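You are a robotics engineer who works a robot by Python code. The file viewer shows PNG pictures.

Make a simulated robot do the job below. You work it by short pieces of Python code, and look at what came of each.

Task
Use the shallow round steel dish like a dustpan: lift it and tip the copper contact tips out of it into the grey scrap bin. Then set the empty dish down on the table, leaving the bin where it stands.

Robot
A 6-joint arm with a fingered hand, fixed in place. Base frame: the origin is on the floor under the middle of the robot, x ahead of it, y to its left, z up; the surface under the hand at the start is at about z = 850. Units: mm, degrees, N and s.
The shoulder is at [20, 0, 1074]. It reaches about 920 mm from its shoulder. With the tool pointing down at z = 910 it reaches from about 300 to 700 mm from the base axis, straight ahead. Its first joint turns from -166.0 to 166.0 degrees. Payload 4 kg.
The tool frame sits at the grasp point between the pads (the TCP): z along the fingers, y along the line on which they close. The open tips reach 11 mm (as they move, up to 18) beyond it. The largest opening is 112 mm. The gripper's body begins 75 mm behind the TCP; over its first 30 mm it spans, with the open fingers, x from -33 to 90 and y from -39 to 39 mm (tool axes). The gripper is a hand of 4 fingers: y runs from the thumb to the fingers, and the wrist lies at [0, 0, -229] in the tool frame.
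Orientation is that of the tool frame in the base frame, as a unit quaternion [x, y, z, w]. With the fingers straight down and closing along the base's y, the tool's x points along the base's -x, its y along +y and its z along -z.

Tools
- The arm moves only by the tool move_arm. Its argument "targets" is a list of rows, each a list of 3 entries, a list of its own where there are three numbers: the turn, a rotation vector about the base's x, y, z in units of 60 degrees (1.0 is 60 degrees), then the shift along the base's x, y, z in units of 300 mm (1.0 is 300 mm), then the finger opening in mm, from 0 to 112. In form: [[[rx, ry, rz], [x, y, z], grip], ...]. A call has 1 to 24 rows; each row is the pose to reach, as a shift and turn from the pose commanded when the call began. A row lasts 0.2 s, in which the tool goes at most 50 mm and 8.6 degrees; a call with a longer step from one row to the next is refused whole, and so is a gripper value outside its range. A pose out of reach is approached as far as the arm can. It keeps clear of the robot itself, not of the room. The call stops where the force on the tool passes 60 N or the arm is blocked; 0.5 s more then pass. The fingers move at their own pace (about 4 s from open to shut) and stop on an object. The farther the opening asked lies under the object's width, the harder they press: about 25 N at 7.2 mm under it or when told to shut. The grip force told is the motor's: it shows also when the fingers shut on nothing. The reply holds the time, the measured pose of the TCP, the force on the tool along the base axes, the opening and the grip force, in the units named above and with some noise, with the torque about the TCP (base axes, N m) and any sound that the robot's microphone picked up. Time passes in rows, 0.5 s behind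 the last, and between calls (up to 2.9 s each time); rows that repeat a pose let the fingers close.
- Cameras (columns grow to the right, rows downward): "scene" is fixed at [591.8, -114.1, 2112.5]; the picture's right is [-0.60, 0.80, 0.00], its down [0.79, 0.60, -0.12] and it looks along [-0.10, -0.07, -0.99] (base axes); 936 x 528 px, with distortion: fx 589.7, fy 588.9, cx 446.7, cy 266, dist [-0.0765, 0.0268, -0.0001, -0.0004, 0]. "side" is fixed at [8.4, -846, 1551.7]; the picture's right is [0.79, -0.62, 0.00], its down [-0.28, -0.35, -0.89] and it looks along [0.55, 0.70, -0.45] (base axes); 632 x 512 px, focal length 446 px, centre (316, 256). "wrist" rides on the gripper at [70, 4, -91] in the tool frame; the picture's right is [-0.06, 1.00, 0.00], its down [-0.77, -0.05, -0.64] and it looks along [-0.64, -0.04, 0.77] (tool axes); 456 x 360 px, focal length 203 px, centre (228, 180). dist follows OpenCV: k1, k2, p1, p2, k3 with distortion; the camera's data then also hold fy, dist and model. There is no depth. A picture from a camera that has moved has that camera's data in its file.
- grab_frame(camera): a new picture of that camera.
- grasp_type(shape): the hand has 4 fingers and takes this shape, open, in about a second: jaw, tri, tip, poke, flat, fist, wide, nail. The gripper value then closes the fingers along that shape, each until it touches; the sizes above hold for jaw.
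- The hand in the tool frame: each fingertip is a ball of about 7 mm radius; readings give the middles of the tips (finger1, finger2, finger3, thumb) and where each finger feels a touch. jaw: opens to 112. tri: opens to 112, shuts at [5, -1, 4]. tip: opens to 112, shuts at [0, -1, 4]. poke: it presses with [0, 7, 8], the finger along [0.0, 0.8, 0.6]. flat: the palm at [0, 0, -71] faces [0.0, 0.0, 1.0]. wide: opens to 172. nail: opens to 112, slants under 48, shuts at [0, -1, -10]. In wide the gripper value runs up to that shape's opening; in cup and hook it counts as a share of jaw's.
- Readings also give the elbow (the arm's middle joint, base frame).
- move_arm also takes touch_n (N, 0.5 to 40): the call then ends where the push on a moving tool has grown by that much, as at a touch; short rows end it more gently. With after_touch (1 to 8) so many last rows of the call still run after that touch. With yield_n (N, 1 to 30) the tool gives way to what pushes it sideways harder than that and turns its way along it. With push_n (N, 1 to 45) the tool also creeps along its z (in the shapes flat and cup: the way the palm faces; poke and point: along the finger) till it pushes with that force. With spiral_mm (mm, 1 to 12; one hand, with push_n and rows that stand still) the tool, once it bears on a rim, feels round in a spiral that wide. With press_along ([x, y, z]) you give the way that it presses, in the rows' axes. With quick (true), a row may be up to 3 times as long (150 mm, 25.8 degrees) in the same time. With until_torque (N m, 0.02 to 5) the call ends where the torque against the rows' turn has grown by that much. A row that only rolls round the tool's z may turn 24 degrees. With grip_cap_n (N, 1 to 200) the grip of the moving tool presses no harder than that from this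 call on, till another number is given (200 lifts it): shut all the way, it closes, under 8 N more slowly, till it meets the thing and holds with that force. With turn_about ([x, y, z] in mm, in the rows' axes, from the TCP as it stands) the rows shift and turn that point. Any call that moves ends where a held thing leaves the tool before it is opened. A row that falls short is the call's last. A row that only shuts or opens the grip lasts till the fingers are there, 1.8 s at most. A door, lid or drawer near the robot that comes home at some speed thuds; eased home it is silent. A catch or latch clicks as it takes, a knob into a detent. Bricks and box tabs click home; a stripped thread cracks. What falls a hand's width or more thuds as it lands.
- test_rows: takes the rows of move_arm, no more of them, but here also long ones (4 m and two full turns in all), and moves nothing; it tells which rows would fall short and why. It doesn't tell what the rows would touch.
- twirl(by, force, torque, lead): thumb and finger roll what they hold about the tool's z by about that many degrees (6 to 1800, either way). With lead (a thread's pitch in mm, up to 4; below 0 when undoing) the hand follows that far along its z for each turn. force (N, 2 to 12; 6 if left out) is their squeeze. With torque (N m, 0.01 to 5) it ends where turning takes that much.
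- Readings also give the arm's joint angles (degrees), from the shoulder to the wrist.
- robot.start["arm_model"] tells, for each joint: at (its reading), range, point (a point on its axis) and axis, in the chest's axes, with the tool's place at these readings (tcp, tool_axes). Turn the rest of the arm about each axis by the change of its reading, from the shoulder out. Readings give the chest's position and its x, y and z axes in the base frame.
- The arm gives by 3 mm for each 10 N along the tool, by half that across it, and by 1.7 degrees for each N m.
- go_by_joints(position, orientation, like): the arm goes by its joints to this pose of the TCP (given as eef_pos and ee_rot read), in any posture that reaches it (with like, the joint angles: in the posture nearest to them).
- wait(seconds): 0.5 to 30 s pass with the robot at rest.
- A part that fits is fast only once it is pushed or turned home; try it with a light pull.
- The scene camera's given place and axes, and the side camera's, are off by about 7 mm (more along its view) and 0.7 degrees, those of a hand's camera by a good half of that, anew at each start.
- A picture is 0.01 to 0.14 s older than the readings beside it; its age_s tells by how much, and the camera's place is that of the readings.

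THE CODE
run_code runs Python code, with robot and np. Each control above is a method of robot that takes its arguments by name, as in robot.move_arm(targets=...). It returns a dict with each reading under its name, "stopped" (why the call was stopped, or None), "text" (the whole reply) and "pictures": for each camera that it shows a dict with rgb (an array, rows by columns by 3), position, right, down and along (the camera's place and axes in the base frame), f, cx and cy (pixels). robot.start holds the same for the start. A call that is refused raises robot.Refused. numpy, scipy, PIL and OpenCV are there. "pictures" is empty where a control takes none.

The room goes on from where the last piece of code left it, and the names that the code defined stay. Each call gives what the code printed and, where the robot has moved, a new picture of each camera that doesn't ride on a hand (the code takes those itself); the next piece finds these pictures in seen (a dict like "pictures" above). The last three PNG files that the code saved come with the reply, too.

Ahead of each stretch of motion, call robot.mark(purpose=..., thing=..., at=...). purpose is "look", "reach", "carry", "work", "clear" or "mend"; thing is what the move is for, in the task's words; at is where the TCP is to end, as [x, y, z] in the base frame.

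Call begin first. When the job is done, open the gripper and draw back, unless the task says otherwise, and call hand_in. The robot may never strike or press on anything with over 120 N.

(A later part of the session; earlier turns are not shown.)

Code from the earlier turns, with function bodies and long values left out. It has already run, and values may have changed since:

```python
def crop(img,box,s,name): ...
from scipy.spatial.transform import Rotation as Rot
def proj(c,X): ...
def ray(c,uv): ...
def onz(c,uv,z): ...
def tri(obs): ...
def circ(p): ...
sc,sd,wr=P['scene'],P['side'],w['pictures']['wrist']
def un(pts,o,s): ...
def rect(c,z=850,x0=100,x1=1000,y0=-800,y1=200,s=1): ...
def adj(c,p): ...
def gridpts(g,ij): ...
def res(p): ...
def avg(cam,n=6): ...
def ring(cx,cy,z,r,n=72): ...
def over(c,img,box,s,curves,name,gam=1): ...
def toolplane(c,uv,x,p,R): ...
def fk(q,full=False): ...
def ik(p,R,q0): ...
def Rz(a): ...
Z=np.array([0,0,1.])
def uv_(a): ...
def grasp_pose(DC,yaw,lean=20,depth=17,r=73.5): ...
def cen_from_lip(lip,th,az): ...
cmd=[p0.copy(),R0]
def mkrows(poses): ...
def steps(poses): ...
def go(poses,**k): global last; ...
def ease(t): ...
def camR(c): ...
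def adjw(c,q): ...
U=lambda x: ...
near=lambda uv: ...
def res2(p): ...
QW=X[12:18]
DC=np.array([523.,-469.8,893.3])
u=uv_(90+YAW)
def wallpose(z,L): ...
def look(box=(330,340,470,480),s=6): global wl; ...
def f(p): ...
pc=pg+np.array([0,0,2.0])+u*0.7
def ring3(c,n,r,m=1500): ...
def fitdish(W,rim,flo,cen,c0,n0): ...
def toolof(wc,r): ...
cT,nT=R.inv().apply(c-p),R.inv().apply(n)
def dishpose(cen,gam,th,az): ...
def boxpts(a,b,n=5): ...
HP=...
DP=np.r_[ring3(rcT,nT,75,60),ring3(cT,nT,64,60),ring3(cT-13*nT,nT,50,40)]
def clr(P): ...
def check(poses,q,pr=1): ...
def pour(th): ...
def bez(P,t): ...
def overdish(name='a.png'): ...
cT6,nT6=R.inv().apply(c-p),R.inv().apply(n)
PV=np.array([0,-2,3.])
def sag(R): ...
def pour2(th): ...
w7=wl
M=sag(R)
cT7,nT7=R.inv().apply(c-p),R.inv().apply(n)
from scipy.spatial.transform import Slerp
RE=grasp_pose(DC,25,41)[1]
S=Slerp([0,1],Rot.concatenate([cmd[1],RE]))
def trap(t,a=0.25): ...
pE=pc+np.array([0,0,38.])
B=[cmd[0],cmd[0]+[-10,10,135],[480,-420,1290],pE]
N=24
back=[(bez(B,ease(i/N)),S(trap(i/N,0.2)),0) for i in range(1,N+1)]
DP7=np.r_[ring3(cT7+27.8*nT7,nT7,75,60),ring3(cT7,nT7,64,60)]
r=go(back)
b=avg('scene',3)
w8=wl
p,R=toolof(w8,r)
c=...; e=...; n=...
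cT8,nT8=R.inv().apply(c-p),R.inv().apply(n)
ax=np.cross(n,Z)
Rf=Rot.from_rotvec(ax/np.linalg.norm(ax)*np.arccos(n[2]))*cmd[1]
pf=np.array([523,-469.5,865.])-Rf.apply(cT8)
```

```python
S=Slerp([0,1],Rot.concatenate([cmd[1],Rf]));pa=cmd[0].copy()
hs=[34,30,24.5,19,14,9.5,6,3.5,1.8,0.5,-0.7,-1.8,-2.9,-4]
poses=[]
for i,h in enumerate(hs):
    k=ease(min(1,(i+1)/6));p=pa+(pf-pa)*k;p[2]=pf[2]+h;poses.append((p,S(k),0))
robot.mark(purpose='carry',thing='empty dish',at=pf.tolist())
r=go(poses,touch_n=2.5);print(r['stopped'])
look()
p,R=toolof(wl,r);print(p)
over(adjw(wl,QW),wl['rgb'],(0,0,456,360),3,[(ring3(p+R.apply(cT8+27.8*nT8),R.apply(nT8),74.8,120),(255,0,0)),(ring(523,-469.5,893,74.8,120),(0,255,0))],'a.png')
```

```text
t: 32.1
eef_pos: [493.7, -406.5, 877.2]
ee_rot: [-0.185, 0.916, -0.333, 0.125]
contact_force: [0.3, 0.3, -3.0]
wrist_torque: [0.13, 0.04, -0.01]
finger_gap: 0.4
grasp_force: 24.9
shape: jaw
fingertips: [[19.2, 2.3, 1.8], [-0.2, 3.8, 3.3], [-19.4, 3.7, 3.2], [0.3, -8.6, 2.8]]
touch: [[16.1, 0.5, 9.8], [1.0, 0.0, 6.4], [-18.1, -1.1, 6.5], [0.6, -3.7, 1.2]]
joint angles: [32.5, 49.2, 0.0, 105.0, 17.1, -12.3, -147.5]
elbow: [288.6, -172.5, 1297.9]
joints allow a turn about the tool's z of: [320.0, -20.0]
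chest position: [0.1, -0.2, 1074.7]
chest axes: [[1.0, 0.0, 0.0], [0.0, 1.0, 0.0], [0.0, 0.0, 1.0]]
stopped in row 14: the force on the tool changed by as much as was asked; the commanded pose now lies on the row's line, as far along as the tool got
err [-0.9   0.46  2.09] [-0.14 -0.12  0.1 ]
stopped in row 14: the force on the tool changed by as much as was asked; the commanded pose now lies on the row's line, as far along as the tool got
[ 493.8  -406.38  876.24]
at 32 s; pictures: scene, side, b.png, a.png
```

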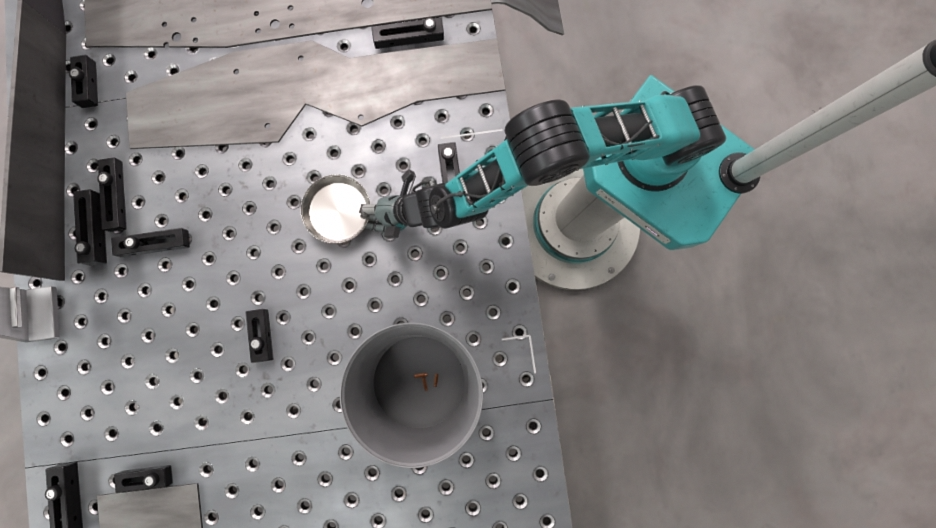

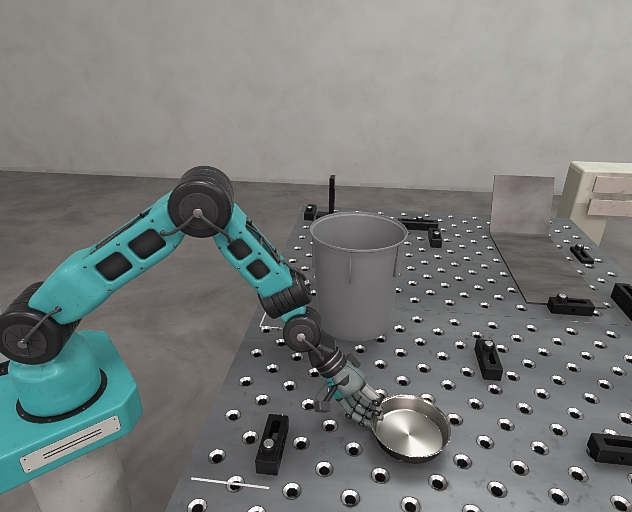

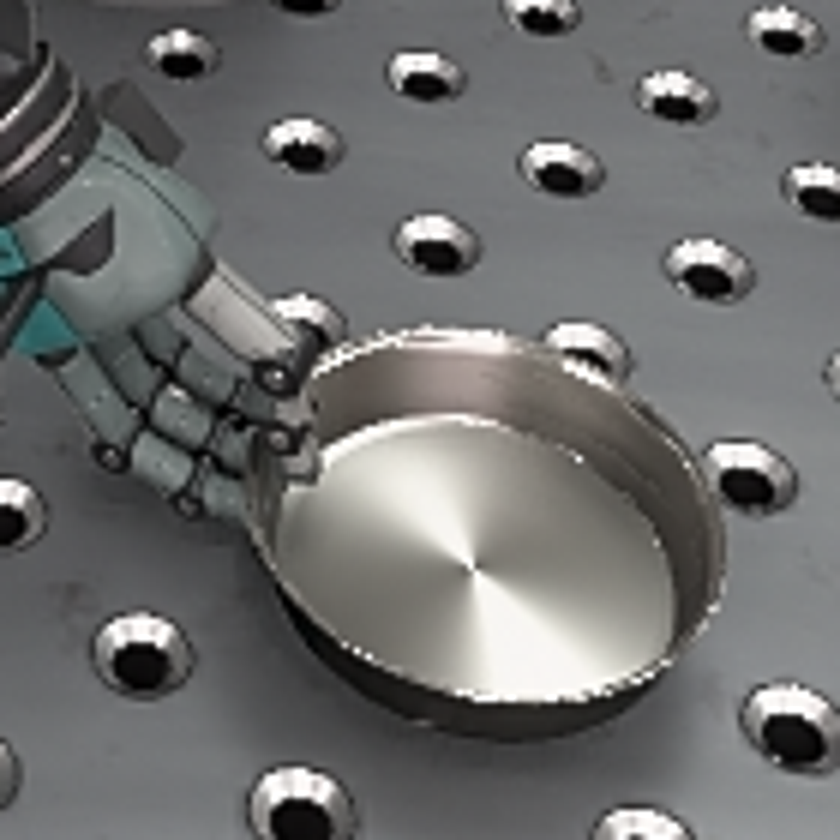

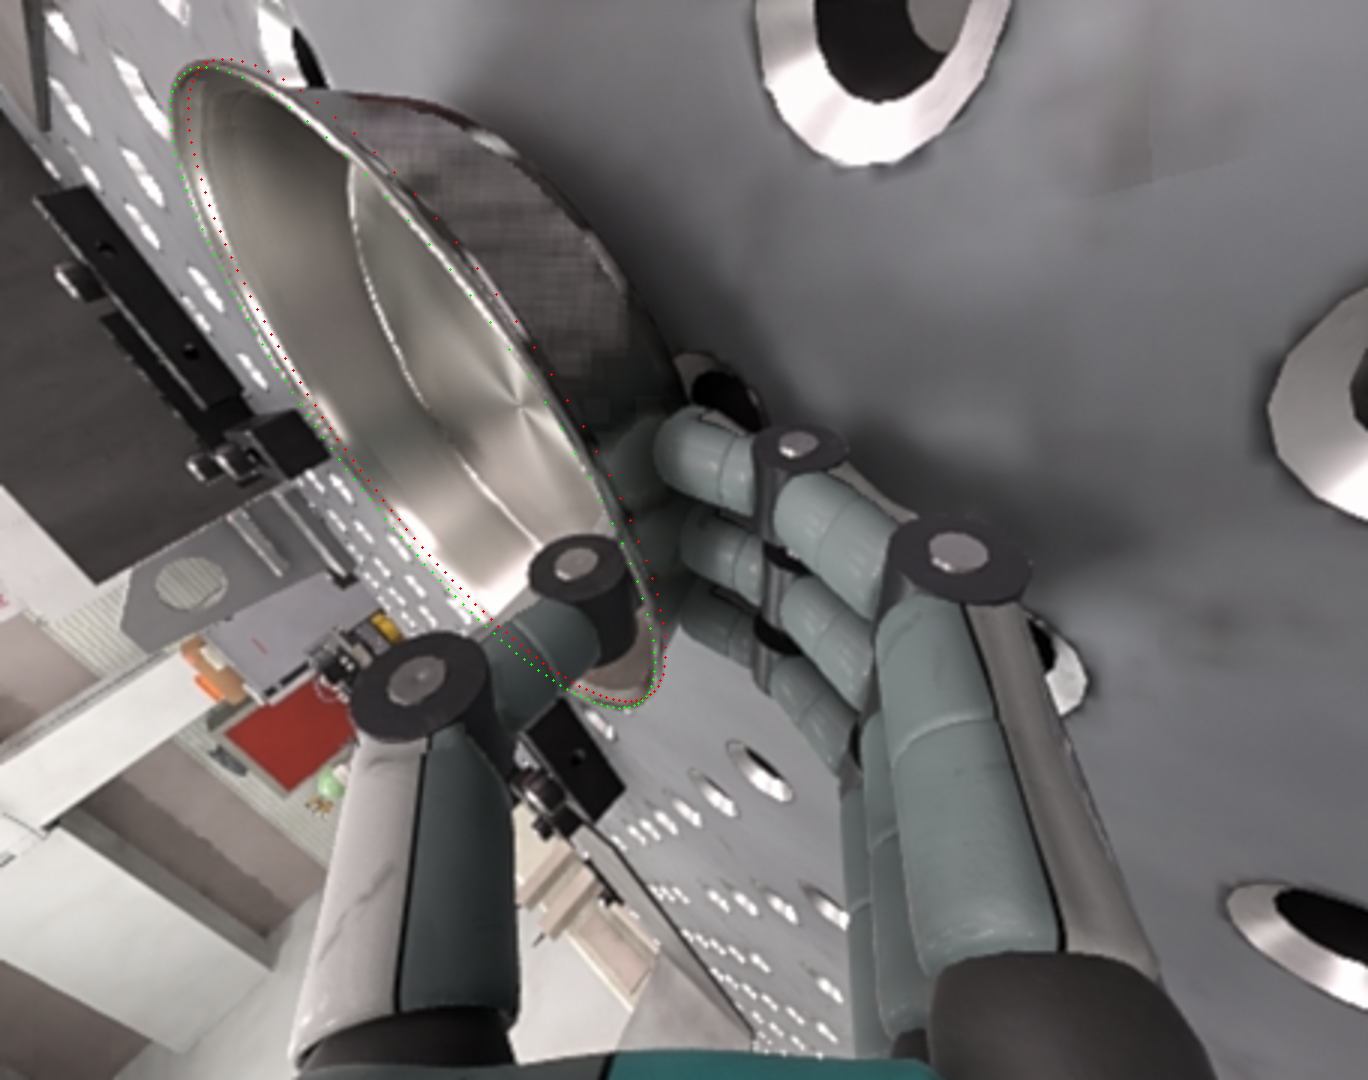

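```python
pa,Ra=cmd[0].copy(),cmd[1]
hs=[0,2,5.5,11,18,28,42,60,82,106,130,152,171,186,197,204,208,210]
poses=[(pa+Z*h+u*h*0.34,Ra,min(112,12+5.6*i)) for i,h in enumerate(hs)]
poses[-1]=poses[-1][:2]+(112,)
for i,h in enumerate(hs): poses[i]=(poses[i][0]+np.array([-60,-25,0])*ease(np.clip((h-42)/168,0,1)),)+poses[i][1:]
check(poses,r['joint angles'],4)
assert min(clr(p+R.apply(HP)) for p,R,g in poses)>60
robot.mark(purpose='clear',thing='empty dish',at=poses[-1][0].tolist())
r=go(poses)
a=avg('side',3);b=avg('scene',3)
crop(np.hstack([sc['rgb'][150:480,280:500],b['rgb'][150:480,280:500]]),(0,0,440,330),3,'a.png')
crop(a['rgb'],(330,340,470,480),6,'b.png')
```

```text
0 [ 494. -406.  877.] [  33.   49.  105.   17.  -13. -147.] e 0.0 tilt 6 clr hand 156 dish 208
4 [ 491. -401.  895.] [  32.   46.  107.   17.  -11. -147.] e 0.0 tilt 6 clr hand 155 dish 204
8 [ 473. -385.  959.] [  32.   37.  111.   17.   -6. -148.] e 0.0 tilt 6 clr hand 161 dish 199
12 [ 417. -375. 1048.] [  35.   22.  118.   15.    1. -154.] e 0.0 tilt 6 clr hand 204 dish 223
16 [ 404. -367. 1085.] [  35.   16.  118.   15.    6. -155.] e 0.0 tilt 6 clr hand 211 dish 226
17 [ 404. -367. 1087.] [  35.   16.  118.   15.    7. -155.] e 0.0 tilt 6 clr hand 211 dish 225
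t: 37.0
eef_pos: [402.5, -367.7, 1086.0]
ee_rot: [-0.185, 0.916, -0.333, 0.125]
contact_force: [-0.1, 0.0, 0.4]
wrist_torque: [0.0, -0.02, -0.01]
finger_gap: 69.9
grasp_force: 0.2
shape: jaw
fingertips: [[19.0, 43.0, 5.3], [0.2, 43.7, 3.4], [-18.8, 43.2, 4.8], [-0.5, -43.3, 2.8]]
joint angles: [35.2, 16.2, 0.0, 117.7, 15.1, 6.6, -155.2]
elbow: [136.7, -83.6, 1437.7]
joints allow a turn about the tool's z of: [320.0, -10.0]
chest position: [0.1, -0.2, 1074.7]
chest axes: [[1.0, 0.0, 0.0], [0.0, 1.0, 0.0], [0.0, 0.0, 1.0]]
err [-1.03 -0.91 -1.2 ] [0. 0. 0.]
at 37 s; pictures: scene, side, a.png, b.png
```

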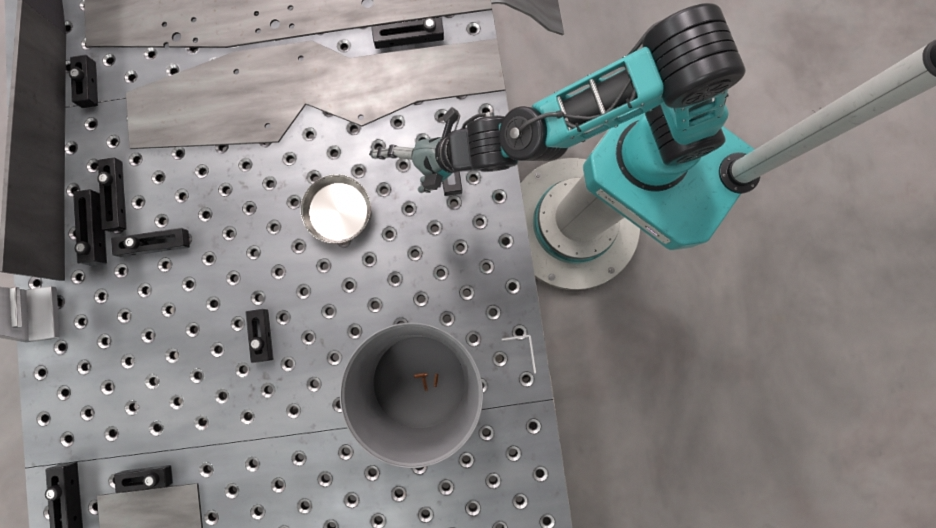

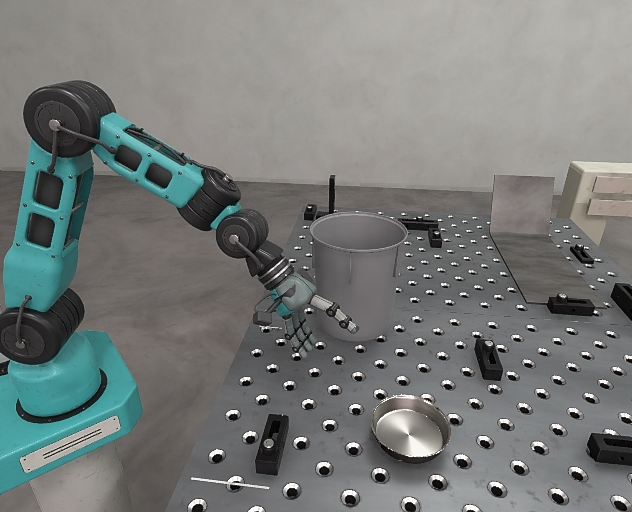

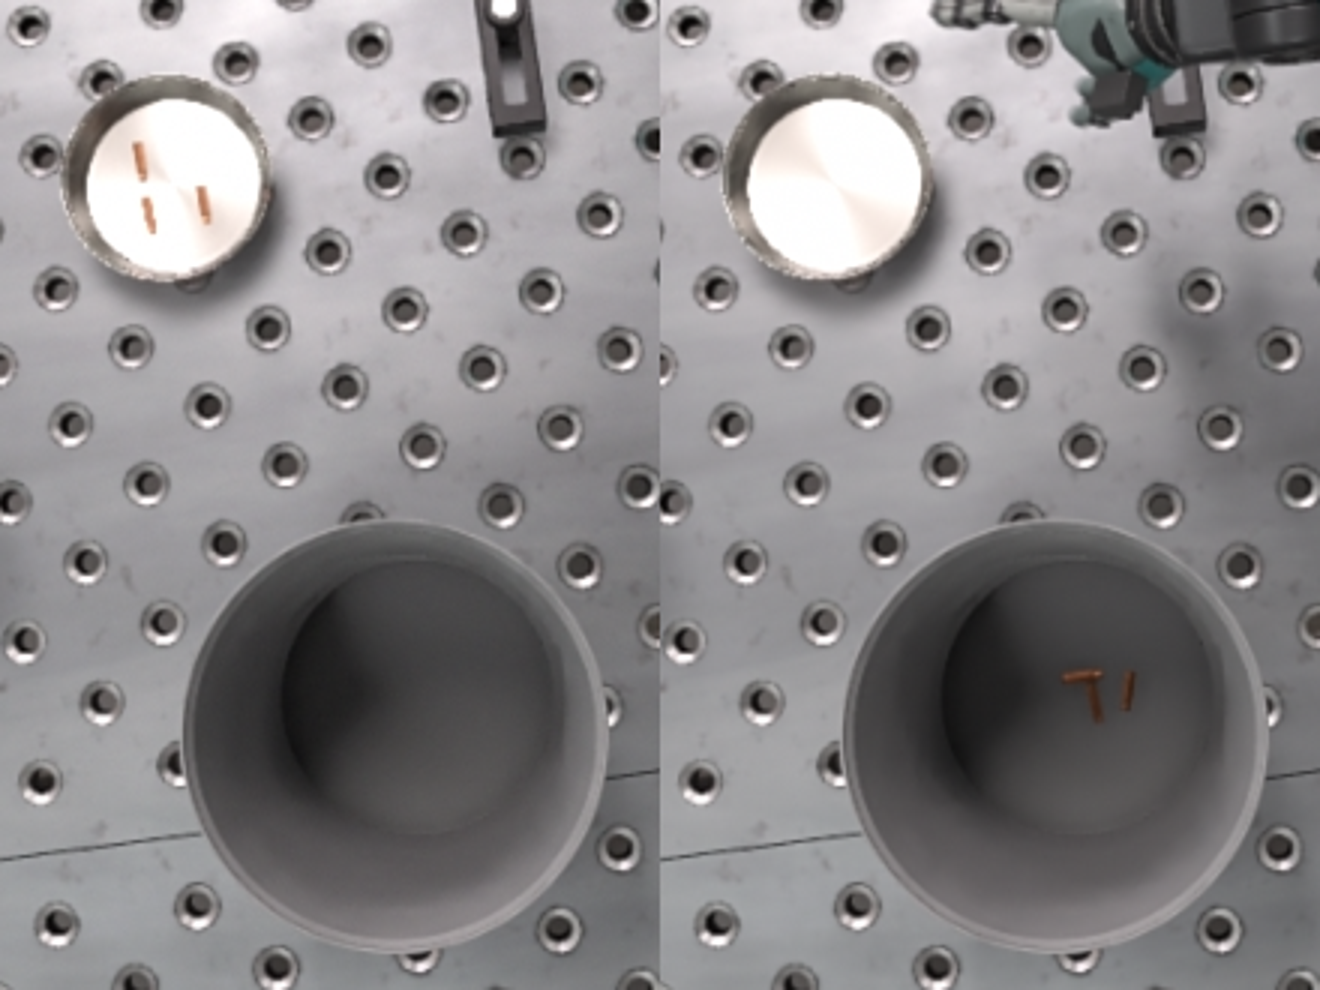

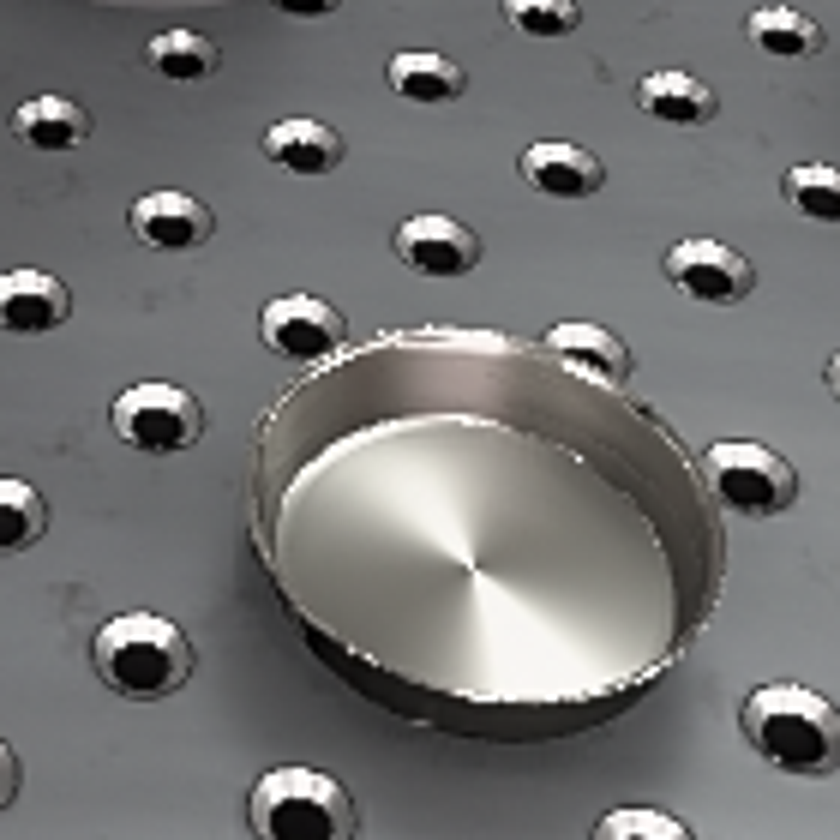

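Request:
hand_in()

```text
Handed in.
```

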